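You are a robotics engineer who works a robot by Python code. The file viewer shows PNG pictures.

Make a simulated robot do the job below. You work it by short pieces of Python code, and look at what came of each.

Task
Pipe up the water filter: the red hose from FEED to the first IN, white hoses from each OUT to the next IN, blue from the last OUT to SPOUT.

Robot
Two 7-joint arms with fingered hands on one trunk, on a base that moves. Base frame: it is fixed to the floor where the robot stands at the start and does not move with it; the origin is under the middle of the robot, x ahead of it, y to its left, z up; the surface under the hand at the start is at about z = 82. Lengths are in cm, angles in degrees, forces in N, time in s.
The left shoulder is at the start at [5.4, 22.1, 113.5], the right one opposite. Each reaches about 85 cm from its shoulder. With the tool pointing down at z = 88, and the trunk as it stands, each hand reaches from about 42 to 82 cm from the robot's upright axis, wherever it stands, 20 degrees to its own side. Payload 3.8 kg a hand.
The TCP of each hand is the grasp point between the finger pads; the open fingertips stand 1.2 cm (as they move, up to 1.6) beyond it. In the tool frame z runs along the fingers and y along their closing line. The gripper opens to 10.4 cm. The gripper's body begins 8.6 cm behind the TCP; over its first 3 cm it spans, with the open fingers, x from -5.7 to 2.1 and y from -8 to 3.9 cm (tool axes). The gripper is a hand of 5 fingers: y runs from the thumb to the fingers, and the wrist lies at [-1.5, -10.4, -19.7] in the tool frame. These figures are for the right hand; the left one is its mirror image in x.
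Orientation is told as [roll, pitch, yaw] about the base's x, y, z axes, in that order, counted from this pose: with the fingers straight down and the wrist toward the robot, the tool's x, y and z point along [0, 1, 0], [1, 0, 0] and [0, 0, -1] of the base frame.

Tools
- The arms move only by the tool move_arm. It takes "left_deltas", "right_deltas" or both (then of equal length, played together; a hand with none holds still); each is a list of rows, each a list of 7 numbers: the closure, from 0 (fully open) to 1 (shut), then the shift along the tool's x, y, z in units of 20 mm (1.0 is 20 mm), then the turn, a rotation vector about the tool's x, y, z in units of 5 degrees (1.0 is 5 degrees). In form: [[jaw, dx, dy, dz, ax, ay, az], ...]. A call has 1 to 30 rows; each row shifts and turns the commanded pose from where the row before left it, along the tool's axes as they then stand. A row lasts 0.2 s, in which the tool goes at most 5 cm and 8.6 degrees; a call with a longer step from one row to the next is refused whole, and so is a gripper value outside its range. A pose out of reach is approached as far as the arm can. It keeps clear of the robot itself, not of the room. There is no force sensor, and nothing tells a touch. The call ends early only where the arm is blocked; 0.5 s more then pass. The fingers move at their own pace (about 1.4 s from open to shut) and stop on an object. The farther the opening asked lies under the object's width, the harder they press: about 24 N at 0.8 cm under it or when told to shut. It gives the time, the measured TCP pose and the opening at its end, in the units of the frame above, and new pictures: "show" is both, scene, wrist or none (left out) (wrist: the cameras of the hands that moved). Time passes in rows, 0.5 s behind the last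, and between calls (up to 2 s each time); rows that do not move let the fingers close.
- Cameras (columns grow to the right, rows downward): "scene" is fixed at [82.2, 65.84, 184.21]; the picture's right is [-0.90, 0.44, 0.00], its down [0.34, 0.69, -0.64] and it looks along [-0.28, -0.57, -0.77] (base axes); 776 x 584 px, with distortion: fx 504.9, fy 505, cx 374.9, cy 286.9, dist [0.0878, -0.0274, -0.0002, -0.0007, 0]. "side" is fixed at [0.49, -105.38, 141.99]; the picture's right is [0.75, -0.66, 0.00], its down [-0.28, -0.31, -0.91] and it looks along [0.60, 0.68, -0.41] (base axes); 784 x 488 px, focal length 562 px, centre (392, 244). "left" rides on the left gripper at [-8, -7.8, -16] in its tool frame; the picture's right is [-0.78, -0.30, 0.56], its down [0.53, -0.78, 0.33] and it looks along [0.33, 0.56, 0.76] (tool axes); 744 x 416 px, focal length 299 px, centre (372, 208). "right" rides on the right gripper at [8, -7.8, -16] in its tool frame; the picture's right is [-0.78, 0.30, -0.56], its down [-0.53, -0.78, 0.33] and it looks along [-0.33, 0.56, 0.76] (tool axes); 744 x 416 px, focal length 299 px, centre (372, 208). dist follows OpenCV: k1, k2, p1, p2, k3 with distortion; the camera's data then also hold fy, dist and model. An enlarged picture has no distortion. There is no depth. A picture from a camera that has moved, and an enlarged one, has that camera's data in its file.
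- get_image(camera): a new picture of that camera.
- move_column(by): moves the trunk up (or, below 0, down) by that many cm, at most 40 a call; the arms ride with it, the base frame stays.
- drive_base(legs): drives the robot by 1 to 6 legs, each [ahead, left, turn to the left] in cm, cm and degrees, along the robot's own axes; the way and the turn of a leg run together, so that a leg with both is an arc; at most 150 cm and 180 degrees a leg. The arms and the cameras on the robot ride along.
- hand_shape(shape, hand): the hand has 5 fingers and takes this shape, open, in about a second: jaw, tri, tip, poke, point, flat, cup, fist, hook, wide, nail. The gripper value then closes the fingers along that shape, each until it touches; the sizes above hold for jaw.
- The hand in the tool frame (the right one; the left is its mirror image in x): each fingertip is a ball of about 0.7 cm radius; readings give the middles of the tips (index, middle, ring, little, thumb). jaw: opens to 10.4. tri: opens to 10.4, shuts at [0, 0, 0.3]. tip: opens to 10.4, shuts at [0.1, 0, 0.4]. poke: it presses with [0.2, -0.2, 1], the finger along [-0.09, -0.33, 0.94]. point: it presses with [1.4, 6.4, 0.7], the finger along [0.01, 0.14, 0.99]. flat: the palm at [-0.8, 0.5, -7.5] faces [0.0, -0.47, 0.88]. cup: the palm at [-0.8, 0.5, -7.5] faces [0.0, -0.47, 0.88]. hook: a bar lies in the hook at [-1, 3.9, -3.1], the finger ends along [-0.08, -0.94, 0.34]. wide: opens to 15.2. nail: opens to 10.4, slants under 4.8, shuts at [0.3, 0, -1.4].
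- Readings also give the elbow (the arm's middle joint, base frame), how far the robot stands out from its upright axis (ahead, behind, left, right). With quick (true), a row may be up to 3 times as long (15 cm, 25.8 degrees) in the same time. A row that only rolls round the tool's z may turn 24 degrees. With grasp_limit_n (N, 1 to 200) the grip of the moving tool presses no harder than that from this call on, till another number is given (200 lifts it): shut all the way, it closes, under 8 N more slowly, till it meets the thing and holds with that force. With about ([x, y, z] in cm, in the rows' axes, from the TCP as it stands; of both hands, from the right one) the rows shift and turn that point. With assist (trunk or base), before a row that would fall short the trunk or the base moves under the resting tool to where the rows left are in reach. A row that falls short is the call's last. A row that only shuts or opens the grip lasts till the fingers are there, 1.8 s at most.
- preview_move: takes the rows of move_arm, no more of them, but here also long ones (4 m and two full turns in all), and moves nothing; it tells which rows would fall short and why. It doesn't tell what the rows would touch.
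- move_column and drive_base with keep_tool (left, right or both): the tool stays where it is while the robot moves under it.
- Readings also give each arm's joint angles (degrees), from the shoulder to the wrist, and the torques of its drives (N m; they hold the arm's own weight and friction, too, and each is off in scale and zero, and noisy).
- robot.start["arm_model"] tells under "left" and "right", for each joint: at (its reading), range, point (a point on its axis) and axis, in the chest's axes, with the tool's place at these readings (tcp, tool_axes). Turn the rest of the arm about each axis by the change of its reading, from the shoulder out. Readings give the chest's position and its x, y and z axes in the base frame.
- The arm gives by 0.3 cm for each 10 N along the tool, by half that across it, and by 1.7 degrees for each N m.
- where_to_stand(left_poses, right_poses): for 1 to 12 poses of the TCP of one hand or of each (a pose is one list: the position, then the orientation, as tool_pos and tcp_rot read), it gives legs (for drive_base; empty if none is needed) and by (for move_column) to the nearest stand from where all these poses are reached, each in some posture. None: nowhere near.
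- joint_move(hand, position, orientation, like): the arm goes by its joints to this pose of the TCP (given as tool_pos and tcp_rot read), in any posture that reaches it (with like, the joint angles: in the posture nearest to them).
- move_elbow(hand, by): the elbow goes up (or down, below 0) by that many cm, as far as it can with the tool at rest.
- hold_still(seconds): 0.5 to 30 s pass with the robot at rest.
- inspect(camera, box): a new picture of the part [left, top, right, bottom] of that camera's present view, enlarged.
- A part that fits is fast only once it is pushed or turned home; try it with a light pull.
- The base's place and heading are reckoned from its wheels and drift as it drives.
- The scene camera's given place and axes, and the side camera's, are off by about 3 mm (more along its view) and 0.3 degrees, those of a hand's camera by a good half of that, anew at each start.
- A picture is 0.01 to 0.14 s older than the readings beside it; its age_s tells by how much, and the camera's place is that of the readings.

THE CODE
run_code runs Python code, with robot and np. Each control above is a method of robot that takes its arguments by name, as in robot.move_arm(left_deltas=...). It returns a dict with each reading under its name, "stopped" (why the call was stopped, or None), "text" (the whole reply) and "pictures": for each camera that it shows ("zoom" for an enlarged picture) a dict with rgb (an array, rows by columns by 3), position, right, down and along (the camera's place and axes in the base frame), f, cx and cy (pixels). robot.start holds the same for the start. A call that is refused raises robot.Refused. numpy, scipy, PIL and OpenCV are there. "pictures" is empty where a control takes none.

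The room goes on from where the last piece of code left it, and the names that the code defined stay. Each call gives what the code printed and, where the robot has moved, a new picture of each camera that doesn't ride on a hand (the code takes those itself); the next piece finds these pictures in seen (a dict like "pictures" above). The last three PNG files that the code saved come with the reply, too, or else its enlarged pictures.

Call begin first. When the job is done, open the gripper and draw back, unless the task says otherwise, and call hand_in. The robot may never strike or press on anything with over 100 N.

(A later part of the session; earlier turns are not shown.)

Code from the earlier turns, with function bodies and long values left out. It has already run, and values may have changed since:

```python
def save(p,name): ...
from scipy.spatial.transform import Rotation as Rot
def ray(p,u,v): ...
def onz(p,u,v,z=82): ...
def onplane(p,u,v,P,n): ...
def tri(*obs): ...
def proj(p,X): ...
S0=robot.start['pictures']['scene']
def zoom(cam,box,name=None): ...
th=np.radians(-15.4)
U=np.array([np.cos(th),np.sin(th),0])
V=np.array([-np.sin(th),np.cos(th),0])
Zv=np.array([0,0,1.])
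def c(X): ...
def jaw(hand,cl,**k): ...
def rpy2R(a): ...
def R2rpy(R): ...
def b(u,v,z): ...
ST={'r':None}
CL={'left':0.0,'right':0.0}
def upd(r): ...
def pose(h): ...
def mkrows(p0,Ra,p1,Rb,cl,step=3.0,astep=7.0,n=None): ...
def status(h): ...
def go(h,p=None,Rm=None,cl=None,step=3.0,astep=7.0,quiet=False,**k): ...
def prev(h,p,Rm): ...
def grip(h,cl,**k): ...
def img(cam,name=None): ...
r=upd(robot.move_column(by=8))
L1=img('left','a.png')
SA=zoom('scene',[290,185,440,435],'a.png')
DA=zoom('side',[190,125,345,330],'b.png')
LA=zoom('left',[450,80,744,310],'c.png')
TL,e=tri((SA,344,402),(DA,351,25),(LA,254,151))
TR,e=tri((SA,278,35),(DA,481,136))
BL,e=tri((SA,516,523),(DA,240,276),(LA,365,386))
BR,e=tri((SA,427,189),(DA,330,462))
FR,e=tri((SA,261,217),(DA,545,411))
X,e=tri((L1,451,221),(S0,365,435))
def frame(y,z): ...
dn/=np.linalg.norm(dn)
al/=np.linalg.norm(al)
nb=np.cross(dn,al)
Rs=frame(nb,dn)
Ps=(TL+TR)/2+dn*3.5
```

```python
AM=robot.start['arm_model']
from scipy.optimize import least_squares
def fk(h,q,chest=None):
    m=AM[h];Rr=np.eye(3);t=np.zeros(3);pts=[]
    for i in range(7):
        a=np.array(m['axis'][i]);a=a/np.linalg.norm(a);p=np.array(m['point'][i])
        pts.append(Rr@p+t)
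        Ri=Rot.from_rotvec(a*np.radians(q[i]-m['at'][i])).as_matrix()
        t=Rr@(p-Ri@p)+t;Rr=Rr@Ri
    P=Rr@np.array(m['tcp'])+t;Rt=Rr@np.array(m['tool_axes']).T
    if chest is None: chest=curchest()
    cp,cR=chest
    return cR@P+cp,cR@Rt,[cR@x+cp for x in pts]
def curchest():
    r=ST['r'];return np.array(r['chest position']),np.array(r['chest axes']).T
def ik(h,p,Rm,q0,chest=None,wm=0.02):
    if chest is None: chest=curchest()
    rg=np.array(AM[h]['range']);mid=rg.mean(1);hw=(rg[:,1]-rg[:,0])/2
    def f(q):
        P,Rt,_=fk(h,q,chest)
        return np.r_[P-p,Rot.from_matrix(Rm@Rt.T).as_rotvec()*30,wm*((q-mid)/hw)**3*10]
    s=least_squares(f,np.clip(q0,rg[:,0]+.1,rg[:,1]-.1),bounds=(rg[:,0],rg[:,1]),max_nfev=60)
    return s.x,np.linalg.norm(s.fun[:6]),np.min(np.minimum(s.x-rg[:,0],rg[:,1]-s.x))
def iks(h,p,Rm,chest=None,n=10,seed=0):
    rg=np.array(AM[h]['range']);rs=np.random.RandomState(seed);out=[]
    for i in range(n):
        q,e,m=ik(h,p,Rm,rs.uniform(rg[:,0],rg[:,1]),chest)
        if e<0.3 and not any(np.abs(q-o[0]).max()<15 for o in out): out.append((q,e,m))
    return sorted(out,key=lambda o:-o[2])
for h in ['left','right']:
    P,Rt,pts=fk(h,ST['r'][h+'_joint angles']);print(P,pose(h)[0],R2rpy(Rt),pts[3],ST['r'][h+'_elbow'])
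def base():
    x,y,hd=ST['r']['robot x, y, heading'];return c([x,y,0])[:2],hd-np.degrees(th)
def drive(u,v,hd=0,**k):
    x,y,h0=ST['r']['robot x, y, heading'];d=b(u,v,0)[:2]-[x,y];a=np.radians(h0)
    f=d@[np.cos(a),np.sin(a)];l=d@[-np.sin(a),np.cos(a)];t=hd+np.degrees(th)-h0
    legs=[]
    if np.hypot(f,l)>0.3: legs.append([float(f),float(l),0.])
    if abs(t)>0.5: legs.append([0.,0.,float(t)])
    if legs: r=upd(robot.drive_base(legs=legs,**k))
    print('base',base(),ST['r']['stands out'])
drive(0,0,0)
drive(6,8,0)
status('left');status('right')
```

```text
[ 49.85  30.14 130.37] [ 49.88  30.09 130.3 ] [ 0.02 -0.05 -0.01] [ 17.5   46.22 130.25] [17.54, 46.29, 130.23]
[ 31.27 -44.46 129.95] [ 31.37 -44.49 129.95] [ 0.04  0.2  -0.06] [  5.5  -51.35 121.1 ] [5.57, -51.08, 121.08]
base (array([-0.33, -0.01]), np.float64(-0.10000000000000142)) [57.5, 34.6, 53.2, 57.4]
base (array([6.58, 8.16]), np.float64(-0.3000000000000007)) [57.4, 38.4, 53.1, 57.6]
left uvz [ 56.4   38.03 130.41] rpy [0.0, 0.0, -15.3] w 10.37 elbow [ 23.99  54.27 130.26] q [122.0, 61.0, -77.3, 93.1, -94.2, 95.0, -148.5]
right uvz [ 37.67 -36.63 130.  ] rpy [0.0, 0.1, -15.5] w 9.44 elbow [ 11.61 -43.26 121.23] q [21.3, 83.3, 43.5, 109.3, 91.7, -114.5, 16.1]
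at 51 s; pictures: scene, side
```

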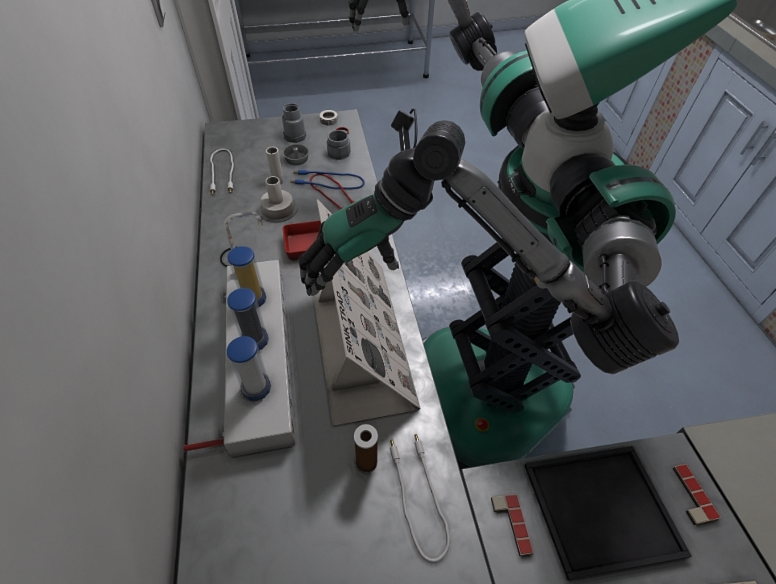

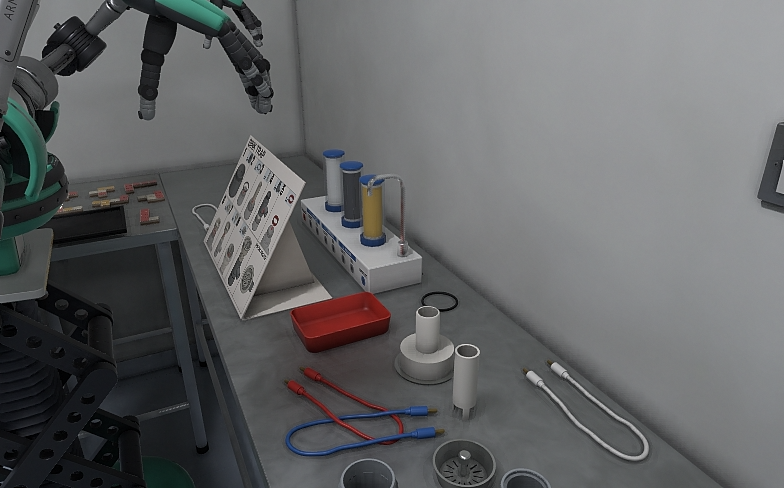

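```python
Ps=(TL+TR)/2+dn*3.0+nb*0.1
for d in [7,0]:
    print([(np.round(q),round(m)) for q,e,m in iks('left',Ps-dn*d,Rs)])
print(prev('left',Ps-dn*7,Rs)['text'])
```

```text
[(array([ 114.,   26.,  -99.,   71.,  -78.,   90., -135.]), 25)]
[(array([ 109.,   33.,  -99.,   86.,  -83.,   85., -127.]), 30)]
every row is in reach
left fingertips at the last pose, as now bent (base frame): [[67.2, -0.6, 108.8], [67.6, 1.0, 108.7], [68.4, 2.6, 109.0], [69.4, 3.8, 110.8], [57.6, 2.6, 114.8]]
at 53 s; pictures: scene, side
```

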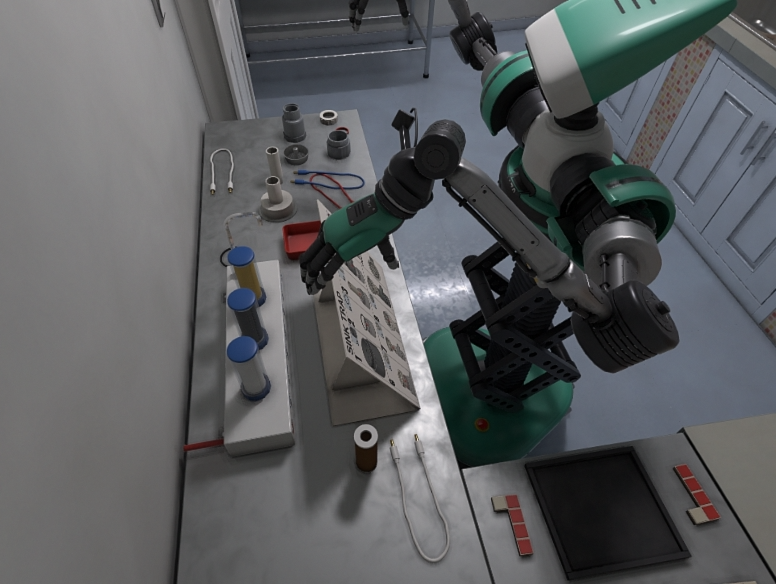

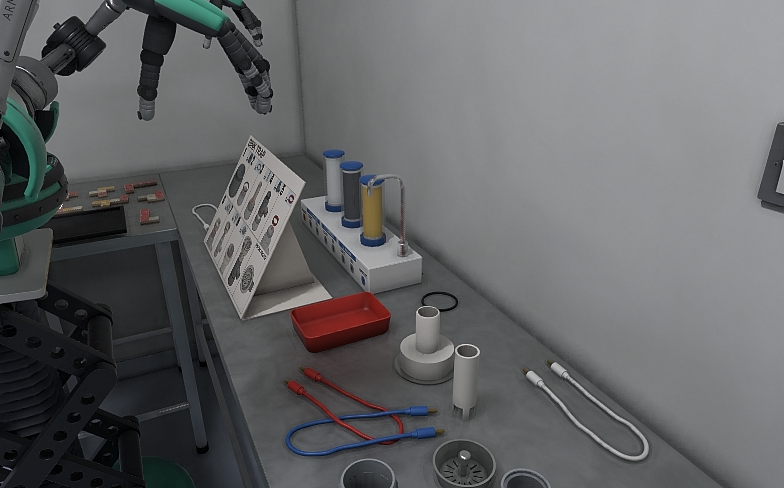

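```python
go('left',Ps-dn*7+Zv*5,Rs,cl=0.5)
go('left',Ps-dn*6,Rs)
La=img('left','a.png')
Za=zoom('side',[200,60,360,220],'b.png')
p,Rm=pose('left')
tips=[p+Rm@np.array(t) for t in ST['r']['left_fingertips']]
print([proj(Za,t) for t in tips]);print(proj(La,TR),proj(La,TL),proj(La,(TL+TR)/2))
```

```text
left uvz [ 60.02  17.77 116.94] rpy [-0.3, 30.1, -15.5] w 5.17 elbow [ 36.48  39.45 129.4 ] q [109.4, 23.7, -83.9, 66.2, -86.6, 101.6, -136.6]
  err 0.21 cm 0.3 deg
left uvz [ 59.72  17.66 111.11] rpy [-0.3, 30.1, -15.0] w 5.17 elbow [ 36.45  41.05 127.18] q [104.3, 27.3, -86.5, 73.5, -88.5, 95.5, -133.0]
  err 0.18 cm 0.2 deg
[array([432.85, 279.56]), array([424.72, 274.97]), array([422.29, 265.11]), array([424.7 , 245.89]), array([349.06, 240.98])]
[757.    72.67] [220.33 375.5 ] [401.19 273.44]
at 61 s; pictures: scene, side, a.png, b.png
```

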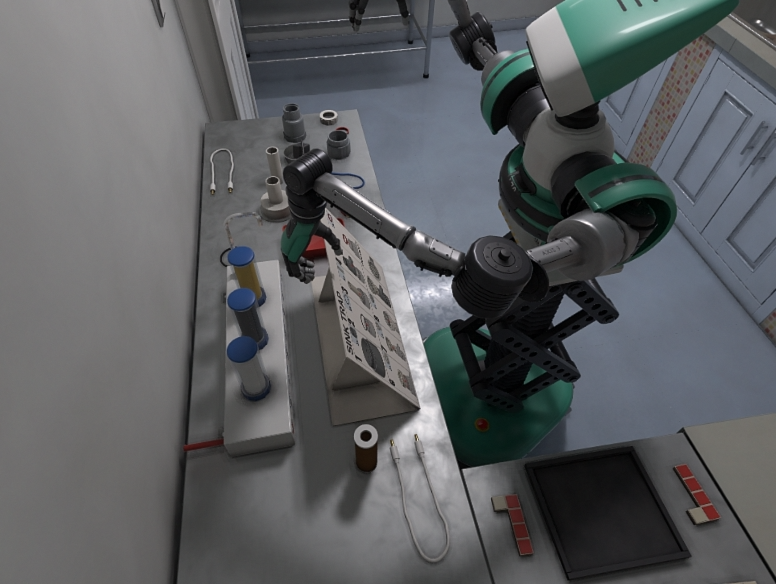

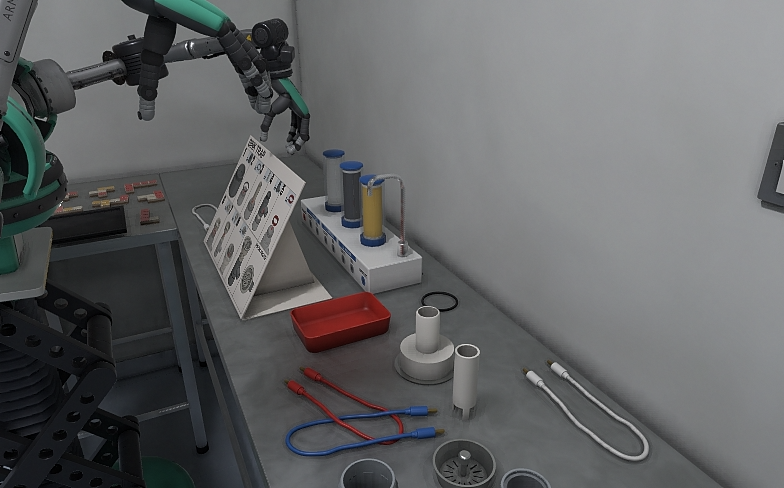

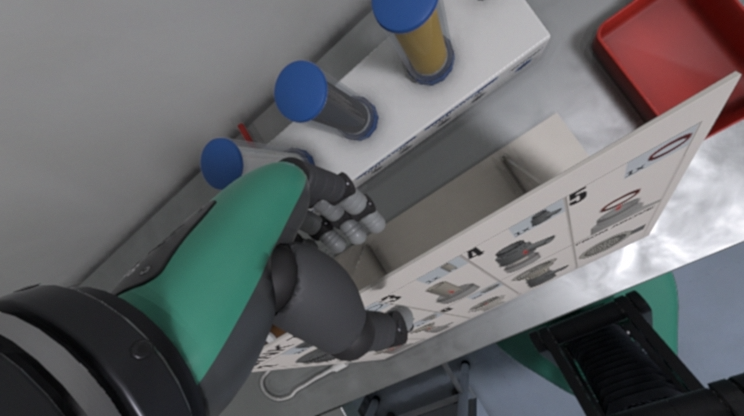

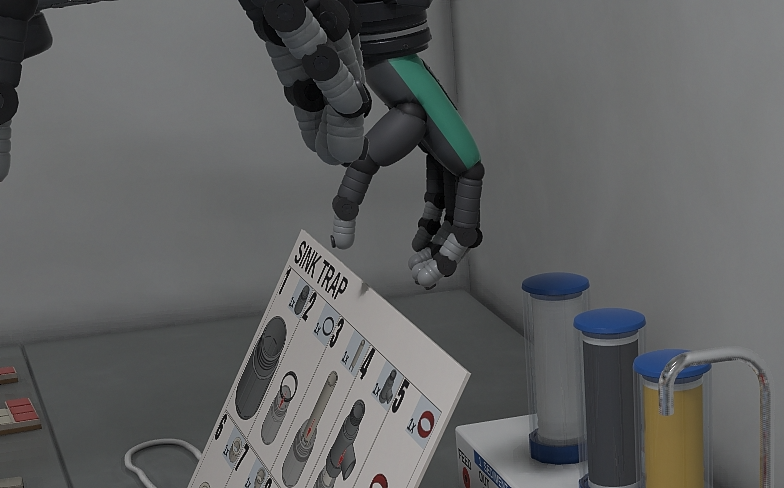

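```python
go('left',Ps+nb*0.2,Rs,step=1.5)
grip('left',0.85)
r=grip('left',1.0);print(r['left_joint torques'])
Zb=zoom('side',[190,125,345,330],'a.png')
p,Rm=pose('left')
go('left',p+Zv*0.8,step=0.4);print(ST['r']['left_joint torques'],ST['r']['left_fingertips'])
Zc=zoom('side',[190,125,345,330],'b.png')
img('left','c.png');
```

```text
left uvz [ 56.58  17.6  106.16] rpy [-0.3, 30.1, -15.0] w 5.17 elbow [ 35.41  43.13 124.83] q [100.1, 32.9, -88.0, 85.5, -90.8, 91.3, -126.8]
  err 0.30 cm 0.2 deg
left width 1.52 [[-0.67, 1.53, 0.39], [1.13, 1.42, 0.41], [2.72, 1.51, 0.0], [4.23, 1.84, -1.15], [-0.01, -1.62, 0.29]]
left width 0.17 [[-0.61, 0.69, 0.28], [1.07, 0.68, 0.23], [2.79, 0.59, 0.03], [4.24, 0.59, -1.25], [-0.01, -0.54, 0.22]]
[15.88, -0.21, 9.47, -0.36, 0.0, -0.04, 0.12]
left uvz [ 56.91  17.59 106.99] rpy [-0.5, 29.6, -15.1] w 0.14 elbow [ 35.27  43.73 125.53] q [100.7, 32.9, -87.6, 85.5, -90.6, 91.6, -126.8]
  err 0.37 cm 0.1 deg
[17.36, -1.6, 9.4, -0.25, -0.03, 0.07, 0.03] [[-0.43, 0.67, 0.33], [1.07, 0.68, 0.23], [2.76, 0.49, 0.09], [4.21, 0.36, -1.14], [0.03, -0.46, 0.18]]
at 71 s; pictures: scene, side, a.png, b.png, c.png
```

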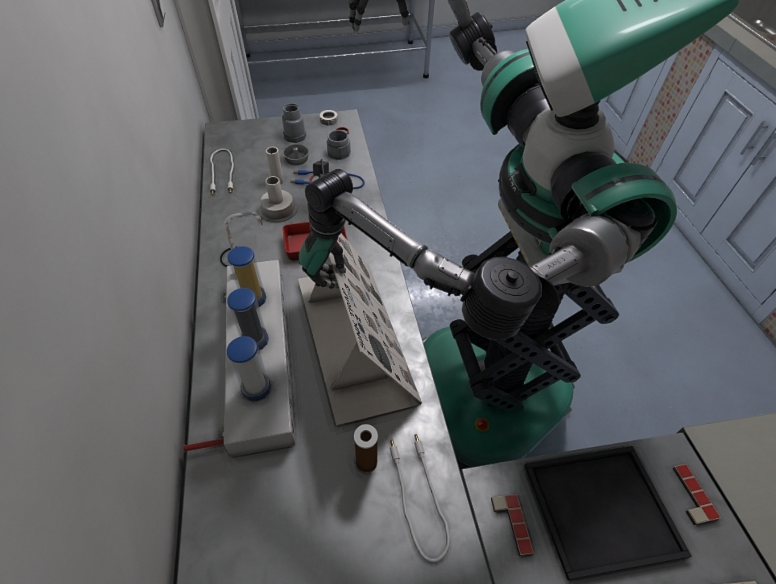

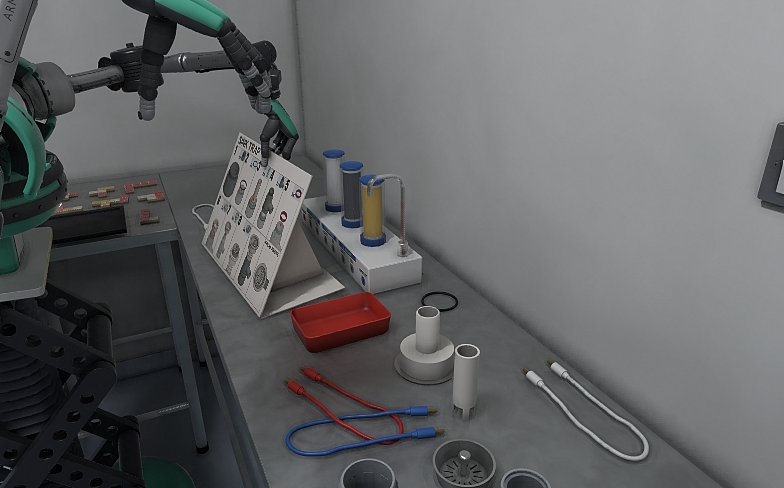

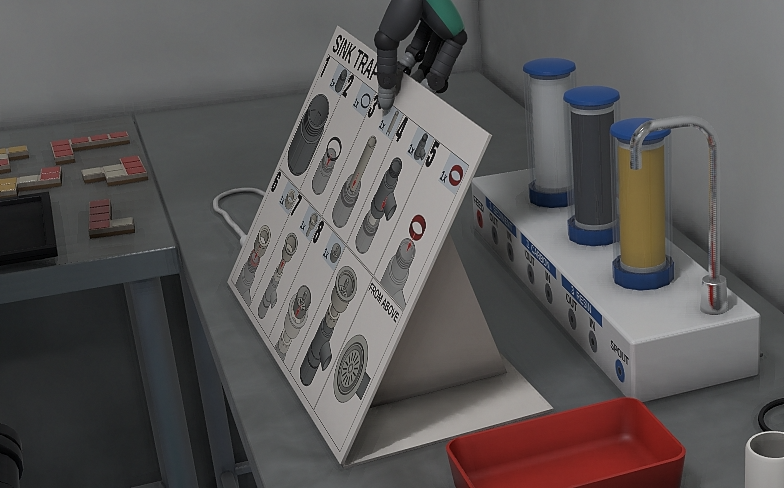

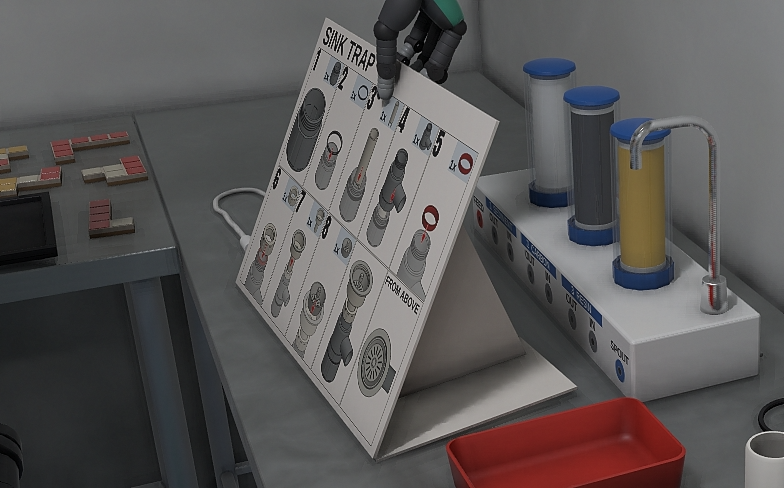

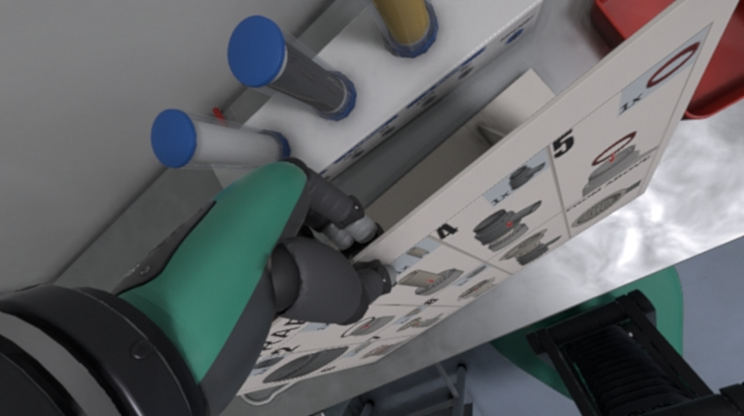

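```python
p,Rm=pose('left')
go('left',p-Zv*0.8-U*0.2,step=0.4)
grip('left',0.85);grip('left',0.5)
go('left',Ps-dn*8,Rs,step=2)
def chestat(u,v,hd,z=122.09):
    # rough trunk model from readings
    zs=[114.12,122.09];xs=[1.38,-0.9];ps=[8.86,4.16]
    x=np.interp(z,zs,xs);pt=np.interp(z,zs,ps)
    Rz=Rot.from_euler('z',hd+np.degrees(th),degrees=True).as_matrix()
    return b(u,v,0)+Rz@np.array([x,0,0])+Zv*z, Rz@Rot.from_euler('y',pt,degrees=True).as_matrix()
def rot(ax,deg): return Rot.from_rotvec(np.array(ax)/np.linalg.norm(ax)*np.radians(deg)).as_matrix()
for g in [0,30,45]:
    Rg=rot(nb,g)@Rs
    if (Rg[:,2]@V)<-1e-2: Rg=rot(nb,-g)@Rs
    print('gamma',g,c(Rg[:,2]))
    for nm,P,ch in [('pick',b(56.5,17.6,106),chestat(6.5,0,0)),('lift',b(56.5,17.6,123),chestat(6.5,0,0)),('over',b(68,76,112),chestat(6.5,18,0)),('park',b(68,76,106),chestat(6.5,18,0)),('park2',b(67,75,106),chestat(6.5,18,-15))]:
        print(' ',nm,[(np.round(q),round(m)) for q,e,m in iks('left',P,Rg,ch,n=6)])
SB=zoom('scene',[290,185,440,435],'a.png')
DB=zoom('side',[190,125,345,330],'b.png')
```

```text
left uvz [ 56.59  17.63 106.22] rpy [-0.4, 29.5, -15.1] w 0.2 elbow [ 35.49  43.59 124.85] q [100.0, 33.3, -87.9, 86.3, -91.1, 91.1, -126.4]
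  err 0.13 cm 0.1 deg
left width 1.66 [[-0.58, 1.49, 0.41], [1.07, 1.5, 0.47], [2.7, 1.52, 0.02], [4.27, 1.67, -1.19], [0.01, -1.56, 0.35]]
left width 5.18 [[-0.67, 3.29, 0.34], [1.12, 3.3, 0.38], [2.76, 3.47, 0.01], [4.28, 3.5, -1.13], [-0.05, -3.37, 0.26]]
left uvz [ 60.47  17.5  112.93] rpy [-0.3, 30.3, -15.5] w 5.16 elbow [ 36.45  39.6  127.86] q [105.4, 24.6, -85.3, 68.2, -88.4, 97.4, -135.9]
  err 0.18 cm 0.4 deg
gamma 0 [-0.5  -0.01 -0.87]
  pick [(array([ 108.,   44.,  -98.,   90.,  -85.,   86., -135.]), 29)]
  lift [(array([ 127.,   35., -101.,   73.,  -71.,  100., -142.]), 15)]
  over []
  park []
  park2 []
gamma 30 [-0.44  0.49 -0.75]
  pick [(array([ 117.,   28., -113.,   88.,  -91.,   93., -142.]), 22)]
  lift [(array([ 133.,   22., -112.,   73.,  -79.,  104., -155.]), 11)]
  over []
  park []
  park2 [(array([ 98.,  18.,  86.,  48.,  82.,  70., 113.]), 41), (array([ 75.,  64., -43.,  48.,  42., -91., -28.]), 24), (array([ 70.,  34.,  31.,  48., -31., -94., -55.]), 21)]
gamma 45 [-0.36  0.7  -0.62]
  pick [(array([ 120.,   21., -119.,   88.,  -95.,   96., -145.]), 19)]
  lift [(array([ 136.,   17., -117.,   76.,  -83.,  105., -161.]), 10)]
  over [(array([ 97.,  32., -61.,  21.,  32., -80., -39.]), 19), (array([ 99.,  11.,  73.,  21.,  81.,  70., 125.]), 19)]
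  park [(array([ 90.,  36., -68.,  29.,  39., -77., -33.]), 27), (array([ 86.,  34., -48.,  29.,  23., -79., -36.]), 27), (array([ 92.,   7.,  74.,  29.,  85.,  65., 123.]), 27)]
  park2 [(array([ 91.,   6.,  81.,  64.,  88.,  60., 101.]), 29), (array([103.,   6.,  97.,  64.,  69.,  50., 104.]), 29), (array([ 71.,  72., -53.,  64.,  42., -87., -24.]), 28), (array([ 54.,  63., -22.,  64.,  25., -93., -32.]), 22)]
at 82 s; pictures: scene, side, a.png, b.png
```

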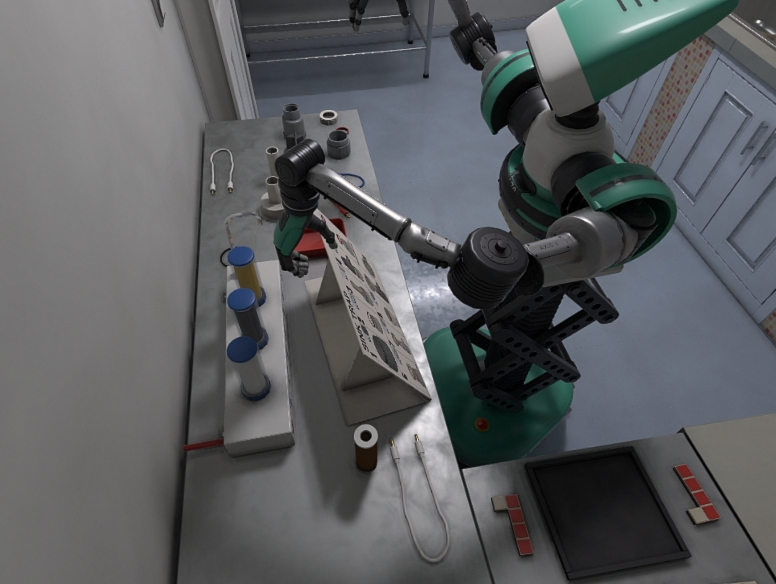

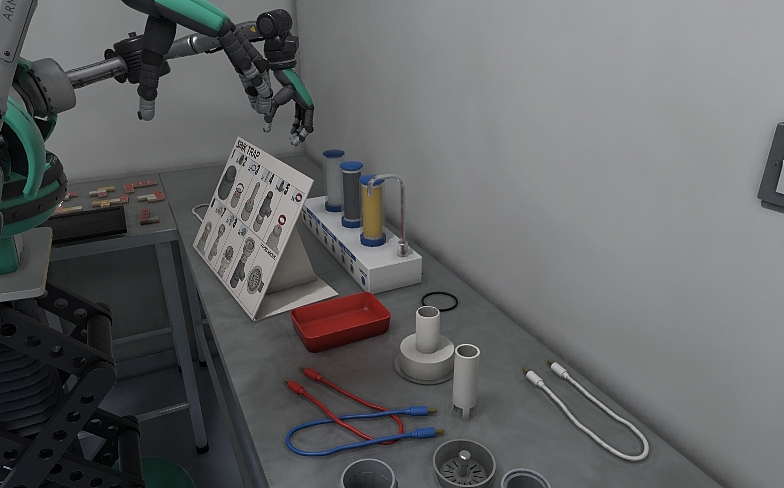

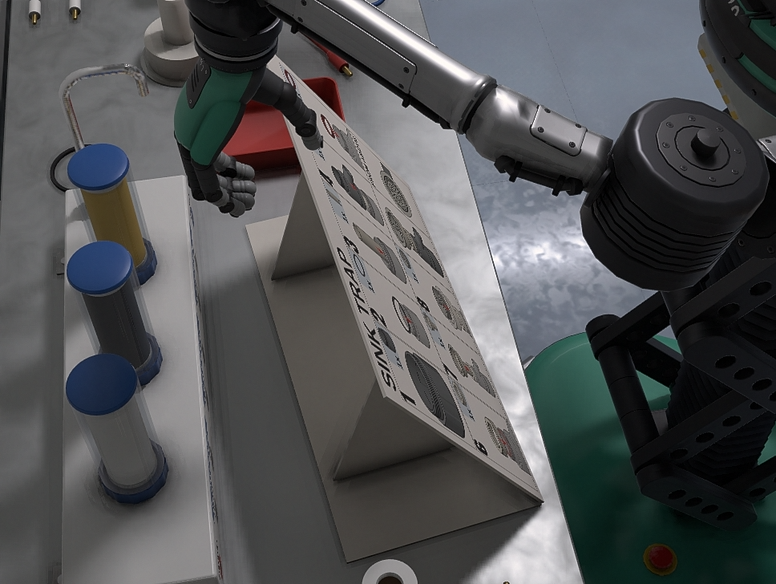

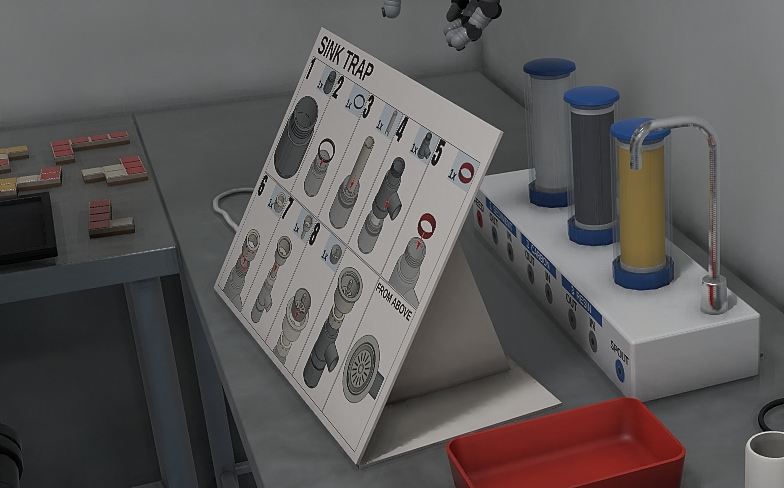

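```python
def flip(q):
    q=np.array(q,float).copy();q[4]+=180 if q[4]<0 else -180;q[5]*=-1;q[6]+=180 if q[6]<0 else -180;return q
def jm(h,p,Rm,like=None):
    try:
        k={} if like is None else {'like':[float(x) for x in like]}
        r=upd(robot.joint_move(hand=h,position=[float(x) for x in p],orientation=[float(x) for x in R2rpy(Rm)],**k));status(h);return True
    except robot.Refused as e:
        print('refused',e);return False
go('left',b(56,22,124),Rs)
go('left',b(52,28,130),rot(V,-15)@Rs if False else rpy2R([0,0,-15.4]))
q=flip(ST['r']['left_joint angles']);print(q)
p,Rm=pose('left')
jm('left',p,Rm,q)
```

```text
left uvz [ 56.23  22.1  123.87] rpy [-0.4, 30.0, -15.0] w 5.16 elbow [ 33.48  42.7  132.96] q [117.3, 31.5, -84.3, 72.4, -80.5, 107.4, -136.2]
  err 0.28 cm 0.2 deg
left uvz [ 51.73  28.03 130.05] rpy [0.1, -0.1, -15.4] w 5.16 elbow [ 25.2   52.26 132.62] q [127.6, 55.3, -80.1, 105.4, -90.3, 97.2, -130.0]
  err 0.27 cm 0.1 deg
[127.6  55.3 -80.1 105.4  89.7 -97.2  50. ]
left uvz [ 51.75  28.06 130.  ] rpy [0.2, -0.1, -15.4] w 5.19 elbow [ 25.52  52.51 132.12] q [124.7, 55.4, -77.5, 106.0, 88.3, -98.0, 50.2]
at 94 s; pictures: scene, side
```

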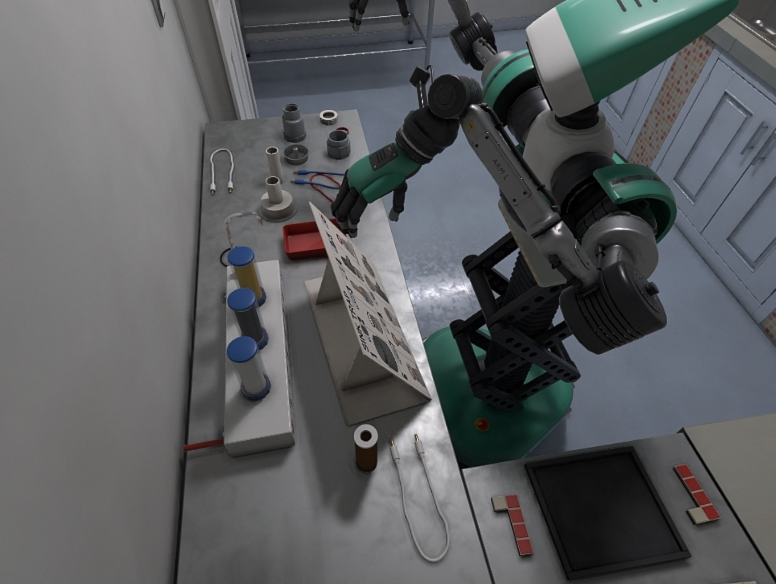

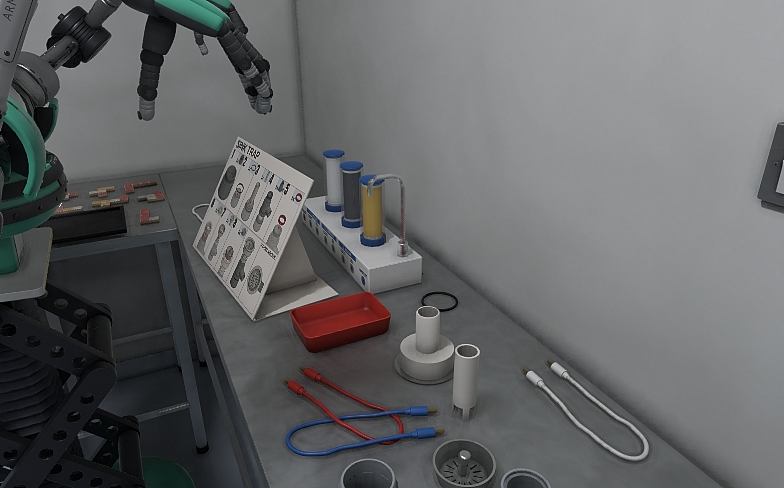

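```python
SIGN0=dict(TL=TL,TR=TR,BL=BL,BR=BR)
def signframe(TL,TR):
    al=TL-TR;al[2]=0;al/=np.linalg.norm(al);hn=np.cross(al,Zv)
    dn=-hn*0.5-Zv*0.866;nb=hn*0.866-Zv*0.5
    return al,dn,nb
TL1,e=tri((SB,384,395),(DB,321,28));print(c(TL1),e)
TR1=onz(DB,501,131,108.7);print(c(TR1),np.linalg.norm(TL1-TR1))
print('foot',c(tri((SB,245,225),(DB,561,403))[0]),c(tri((SB,542,502),(DB,214,290))[0]))
al,dn,nb=signframe(TL1,TR1);print(np.degrees(np.arctan2(-c(al)[0],c(al)[1])))
Rg=rot(nb,35)@frame(nb,dn)
if Rg[:,2]@al<0: Rg=rot(nb,-35)@frame(nb,dn)
Ps=(TL1+TR1)/2+dn*3.0+nb*0.2
CL['left']=0;upd(robot.hand_shape(shape='tri',hand='left'))
print(prev('left',Ps-dn*8,Rg)['text'])
go('left',Ps-dn*8+Zv*4,Rg,cl=0.5)
go('left',Ps-dn*5.5,Rg)
La=img('left','a.png');Za=zoom('side',[200,60,360,220],'b.png')
```

```text
[ 54.81  38.46 108.61] [0.04, 0.04]
[ 60.22  -2.81 108.7 ] 41.6306947593628
foot [64.11 -2.64 82.61] [40.02 36.62 82.45]
7.459357983515836
every row is in reach
left fingertips at the last pose, as now bent (base frame): [[67.3, 0.2, 109.3], [68.0, 1.7, 110.1], [64.9, 0.2, 118.3], [65.5, 0.6, 119.5], [57.6, 2.3, 115.7]]
left uvz [ 60.18  18.05 116.82] rpy [34.9, 30.6, -8.1] w 5.12 elbow [ 36.58  30.09 132.62] q [116.7, 5.8, -102.1, 54.2, 87.4, -110.3, 28.6]
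  err 0.14 cm 0.6 deg
left uvz [ 58.95  17.93 110.78] rpy [34.9, 29.4, -8.2] w 5.12 elbow [ 37.08  32.44 130.5 ] q [112.8, 10.1, -104.1, 65.5, 86.4, -105.6, 37.4]
  err 0.10 cm 0.6 deg
at 103 s; pictures: scene, side, a.png, b.png
```

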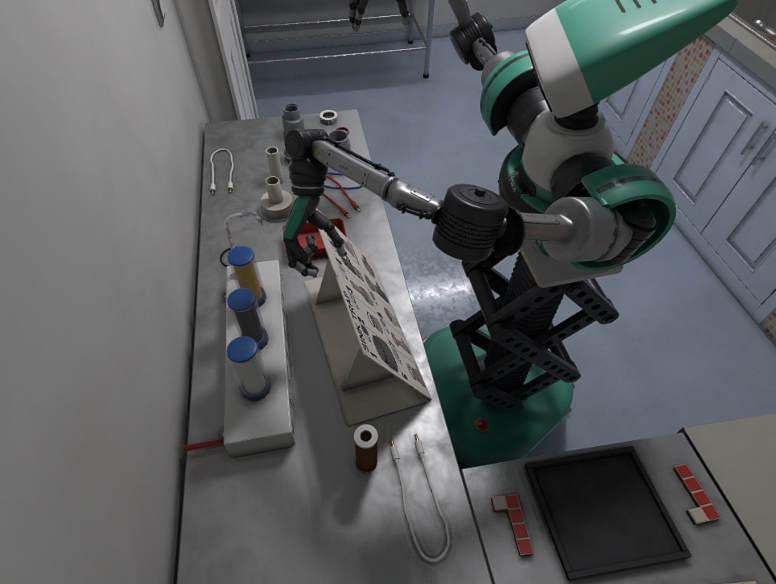

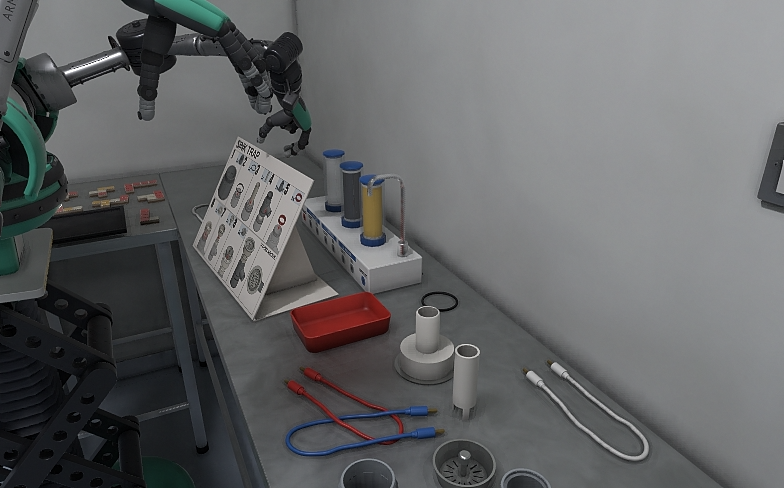

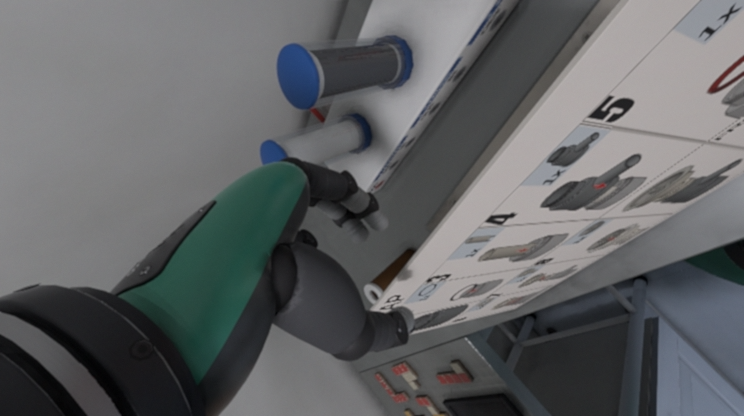

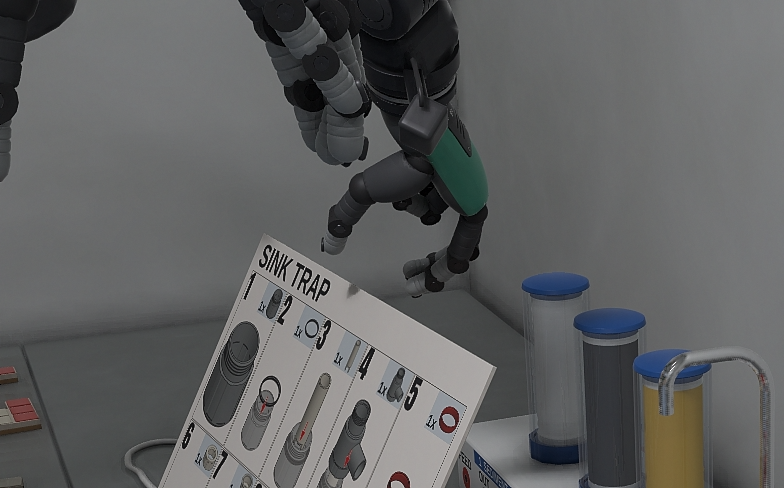

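```python
go('left',Ps,Rg,step=1.5)
grip('left',0.85);r=grip('left',1.0);print(r['left_joint torques'])
p,Rm=pose('left')
go('left',p+Zv*2-U*1.5,step=0.4);print(ST['r']['left_joint torques'],ST['r']['left_fingertips'])
img('left','a.png');zoom('side',[170,100,345,330],'b.png');
```

```text
left uvz [ 56.16  17.86 105.97] rpy [35.1, 29.8, -8.1] w 5.12 elbow [ 37.62  34.22 129.22] q [110.4, 13.6, -106.0, 76.0, 86.4, -103.1, 45.4]
  err 0.21 cm 0.3 deg
left width 1.6 [[-0.89, 1.39, 0.42], [0.9, 1.34, 0.37], [2.53, -0.73, -5.47], [3.48, -0.78, -6.17], [0.03, -1.41, 0.32]]
left width 0.27 [[-0.78, 0.64, 0.31], [1.29, 0.57, 0.43], [2.51, -0.66, -5.83], [3.66, -0.83, -6.34], [0.15, -0.64, 0.19]]
[16.52, 0.28, 7.33, -1.36, -0.47, -0.34, 0.05]
left uvz [ 54.51  17.84 107.93] rpy [35.0, 30.1, -7.7] w 0.05 elbow [ 36.86  34.64 131.52] q [114.5, 14.6, -107.7, 79.4, 90.9, -103.5, 47.1]
  err 0.17 cm 0.5 deg
[17.34, 0.48, 8.09, -2.34, -0.32, -0.58, 0.08] [[-0.78, 0.64, 0.31], [0.85, 0.46, 0.42], [2.52, -0.53, -6.46], [3.77, -0.48, -7.11], [-0.24, -0.53, 0.19]]
at 113 s; pictures: scene, side, a.png, b.png
```

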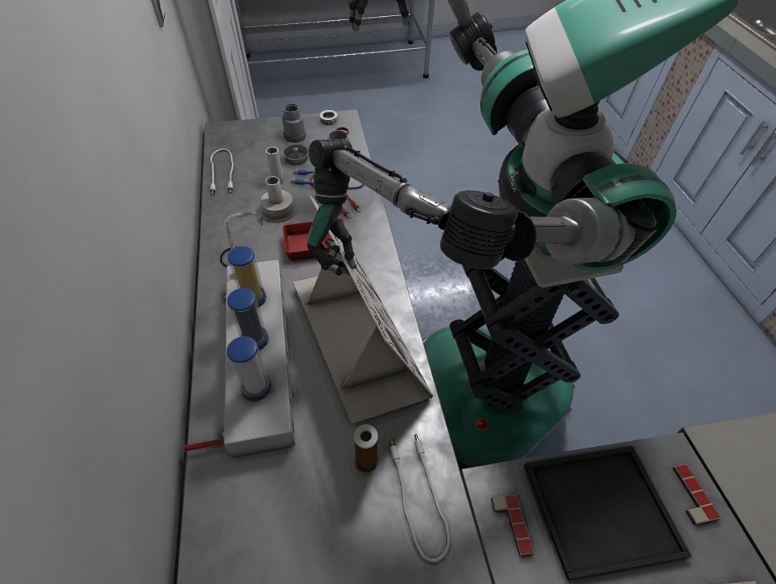

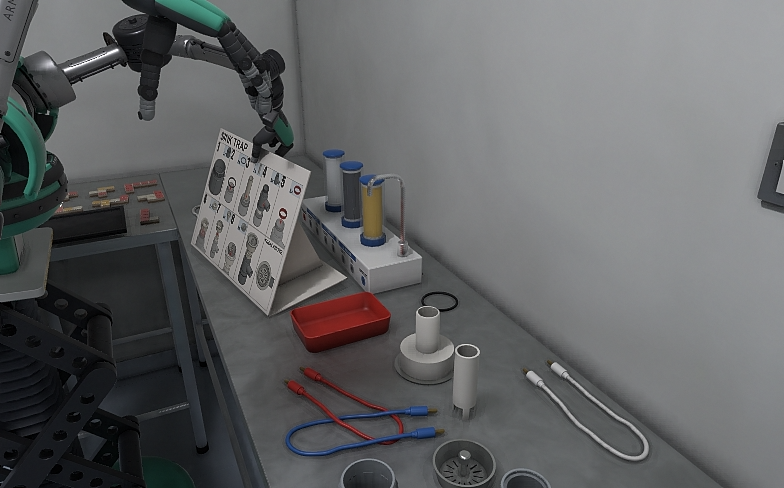

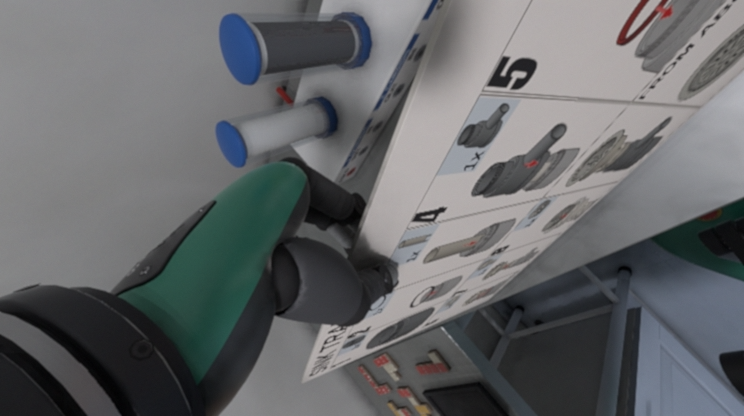

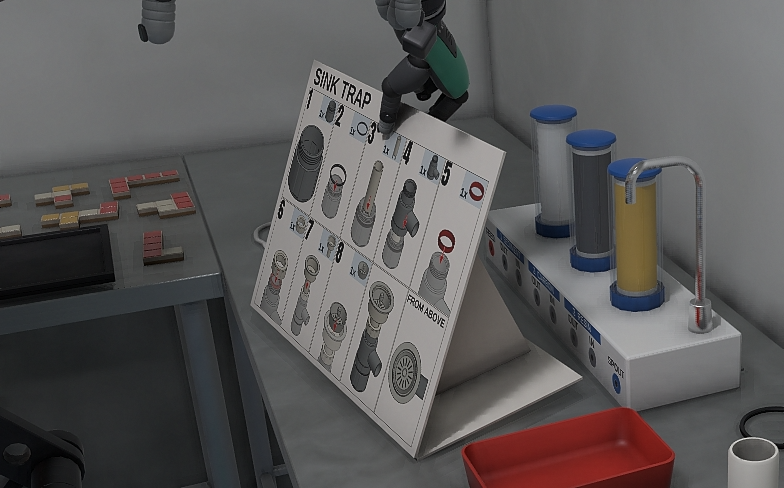

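```python
p,Rm=pose('left')
go('left',p+Zv*2.5-U*2.0,step=0.4);print(ST['r']['left_joint torques'],ST['r']['left_fingertips'])
A=zoom('left',[290,170,470,320],'a.png')
upd(robot.hold_still(seconds=4));print(ST['r']['left_joint torques'],ST['r']['left_fingertips'])
B=zoom('left',[290,170,470,320],'b.png')
zoom('side',[170,100,345,330],'c.png');
```

```text
left uvz [ 52.59  17.71 110.47] rpy [35.1, 30.2, -7.7] w 0.08 elbow [ 35.93  35.43 133.71] q [119.6, 15.8, -108.8, 84.0, 95.5, -104.2, 49.1]
  err 0.15 cm 0.1 deg
[16.54, 0.16, 7.77, -2.87, -0.3, -0.56, 0.05] [[-0.99, 0.6, 0.33], [1.15, 0.4, 0.34], [2.52, -0.53, -6.46], [3.77, -0.48, -7.11], [0.05, -0.63, 0.17]]
[15.95, -0.04, 7.42, -2.61, -0.35, -0.45, 0.05] [[-0.91, 0.62, 0.31], [1.15, 0.4, 0.34], [2.52, -0.53, -6.46], [3.77, -0.48, -7.11], [0.05, -0.63, 0.17]]
at 124 s; pictures: scene, side, a.png, b.png, c.png
```

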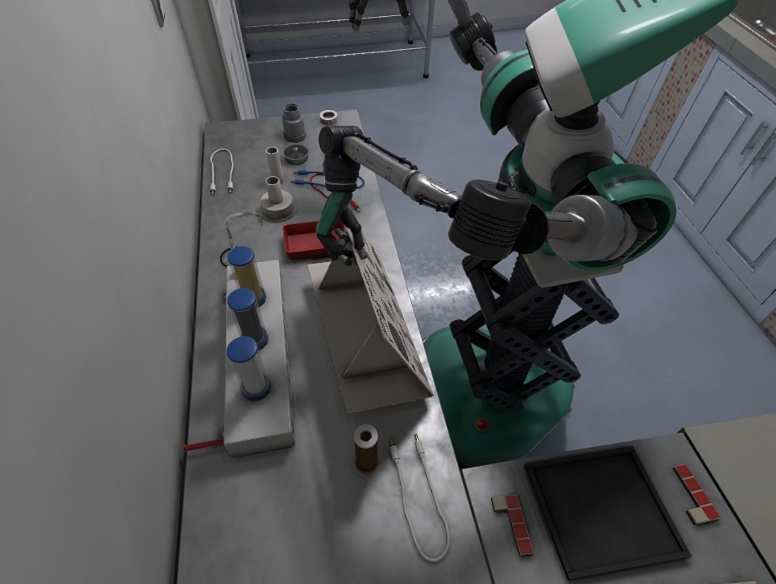

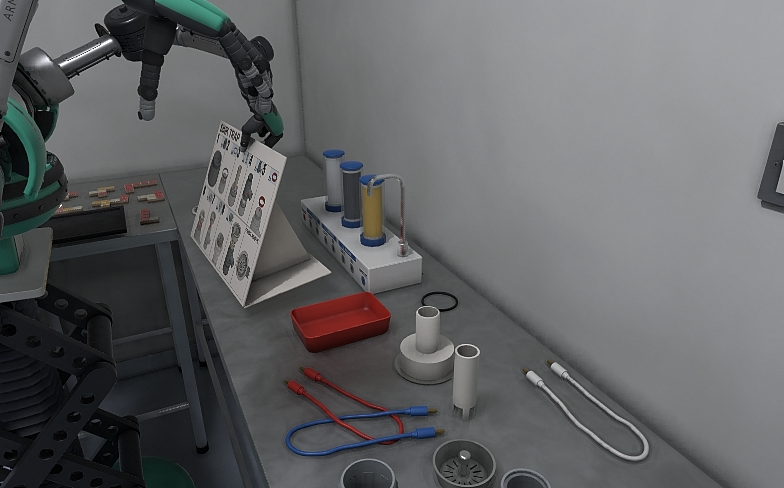

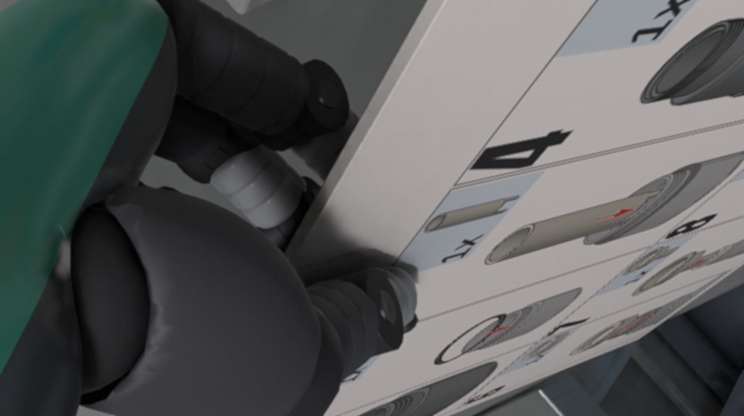

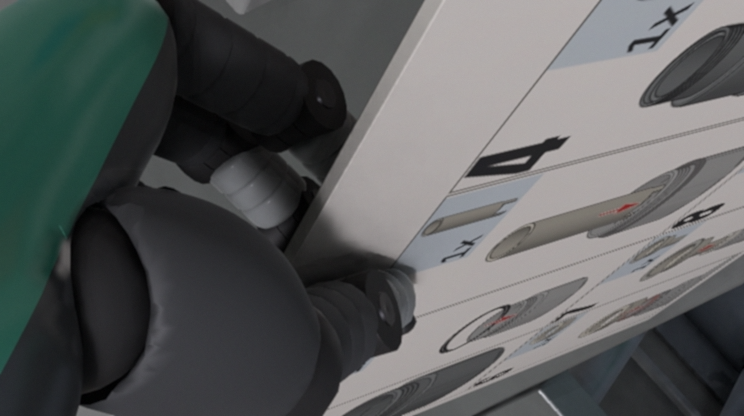

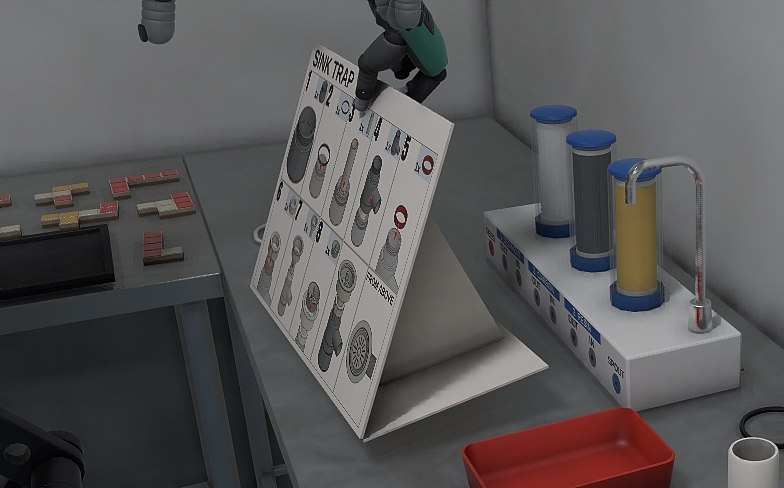

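```python
r=upd(robot.move_column(by=13.5));status('left');print(r['chest position'],r['chest axes'],r['left_width'])
CH={}
p,Rm=pose('left')
for hd in [0,-15,-25]:
    Rz=rot(Zv,hd);x,y,_=r['robot x, y, heading']
    cp,cR=curchest();ch=(b(6.5,18.5,0)+Rz@(cp-np.array([x,y,0])),Rz@cR)
    for P in [b(53,60,124),b(58,76,124),b(65,76,120),b(65,76,110)]:
        q,e,m=ik('left',P,Rm,[75,64,-43,48,42,-91,-28],ch);print(hd,c(P),np.round(q),round(e,2),round(m))
zoom('left',[290,170,470,320],'b.png');
```

```text
left uvz [ 52.7   17.77 123.98] rpy [35.0, 30.1, -7.7] w 0.01 elbow [ 36.02  35.5  141.28] q [101.3, 16.3, -91.5, 78.8, 78.5, -115.0, 45.1]
[5.52, 6.66, 135.7] [[0.9637, -0.2669, -0.0037], [0.2669, 0.9637, 0.0002], [0.0035, -0.0011, 1.0]] 0.01
0 [ 53.  60. 124.] [ 112.   59. -105.   90.   72. -100.   14.] 0.0 15
0 [ 58.  76. 124.] [ 99.  55. -89.  54.  61. -90. -15.] 0.0 25
0 [ 65.  76. 120.] [ 92.  29. -68.  11.  43. -78. -30.] 1.27 9
0 [ 65.  76. 110.] [ 80.  28. -46.  11.  24. -70. -27.] 1.38 9
-15 [ 53.  60. 124.] [  97.   85.  -84.  104.   64. -110.   14.] 0.0 5
-15 [ 58.  76. 124.] [ 91.  83. -77.  73.  56. -96. -13.] 0.0 19
-15 [ 65.  76. 120.] [ 90.  66. -79.  47.  55. -87. -18.] 0.0 28
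-15 [ 65.  76. 110.] [ 73.  66. -72.  46.  55. -77. -13.] 0.0 38
-25 [ 53.  60. 124.] [ 26. 122. -32. 111.  87. -86.  20.] 0.0 25
-25 [ 58.  76. 124.] [ 25. 115. -38.  80.  84. -78.  -7.] 0.0 32
-25 [ 65.  76. 120.] [ 76.  86. -66.  59.  56. -89. -16.] 0.0 26
-25 [ 65.  76. 110.] [ 53.  85. -59.  59.  61. -76.  -8.] 0.0 39
at 130 s; pictures: scene, side, b.png
```

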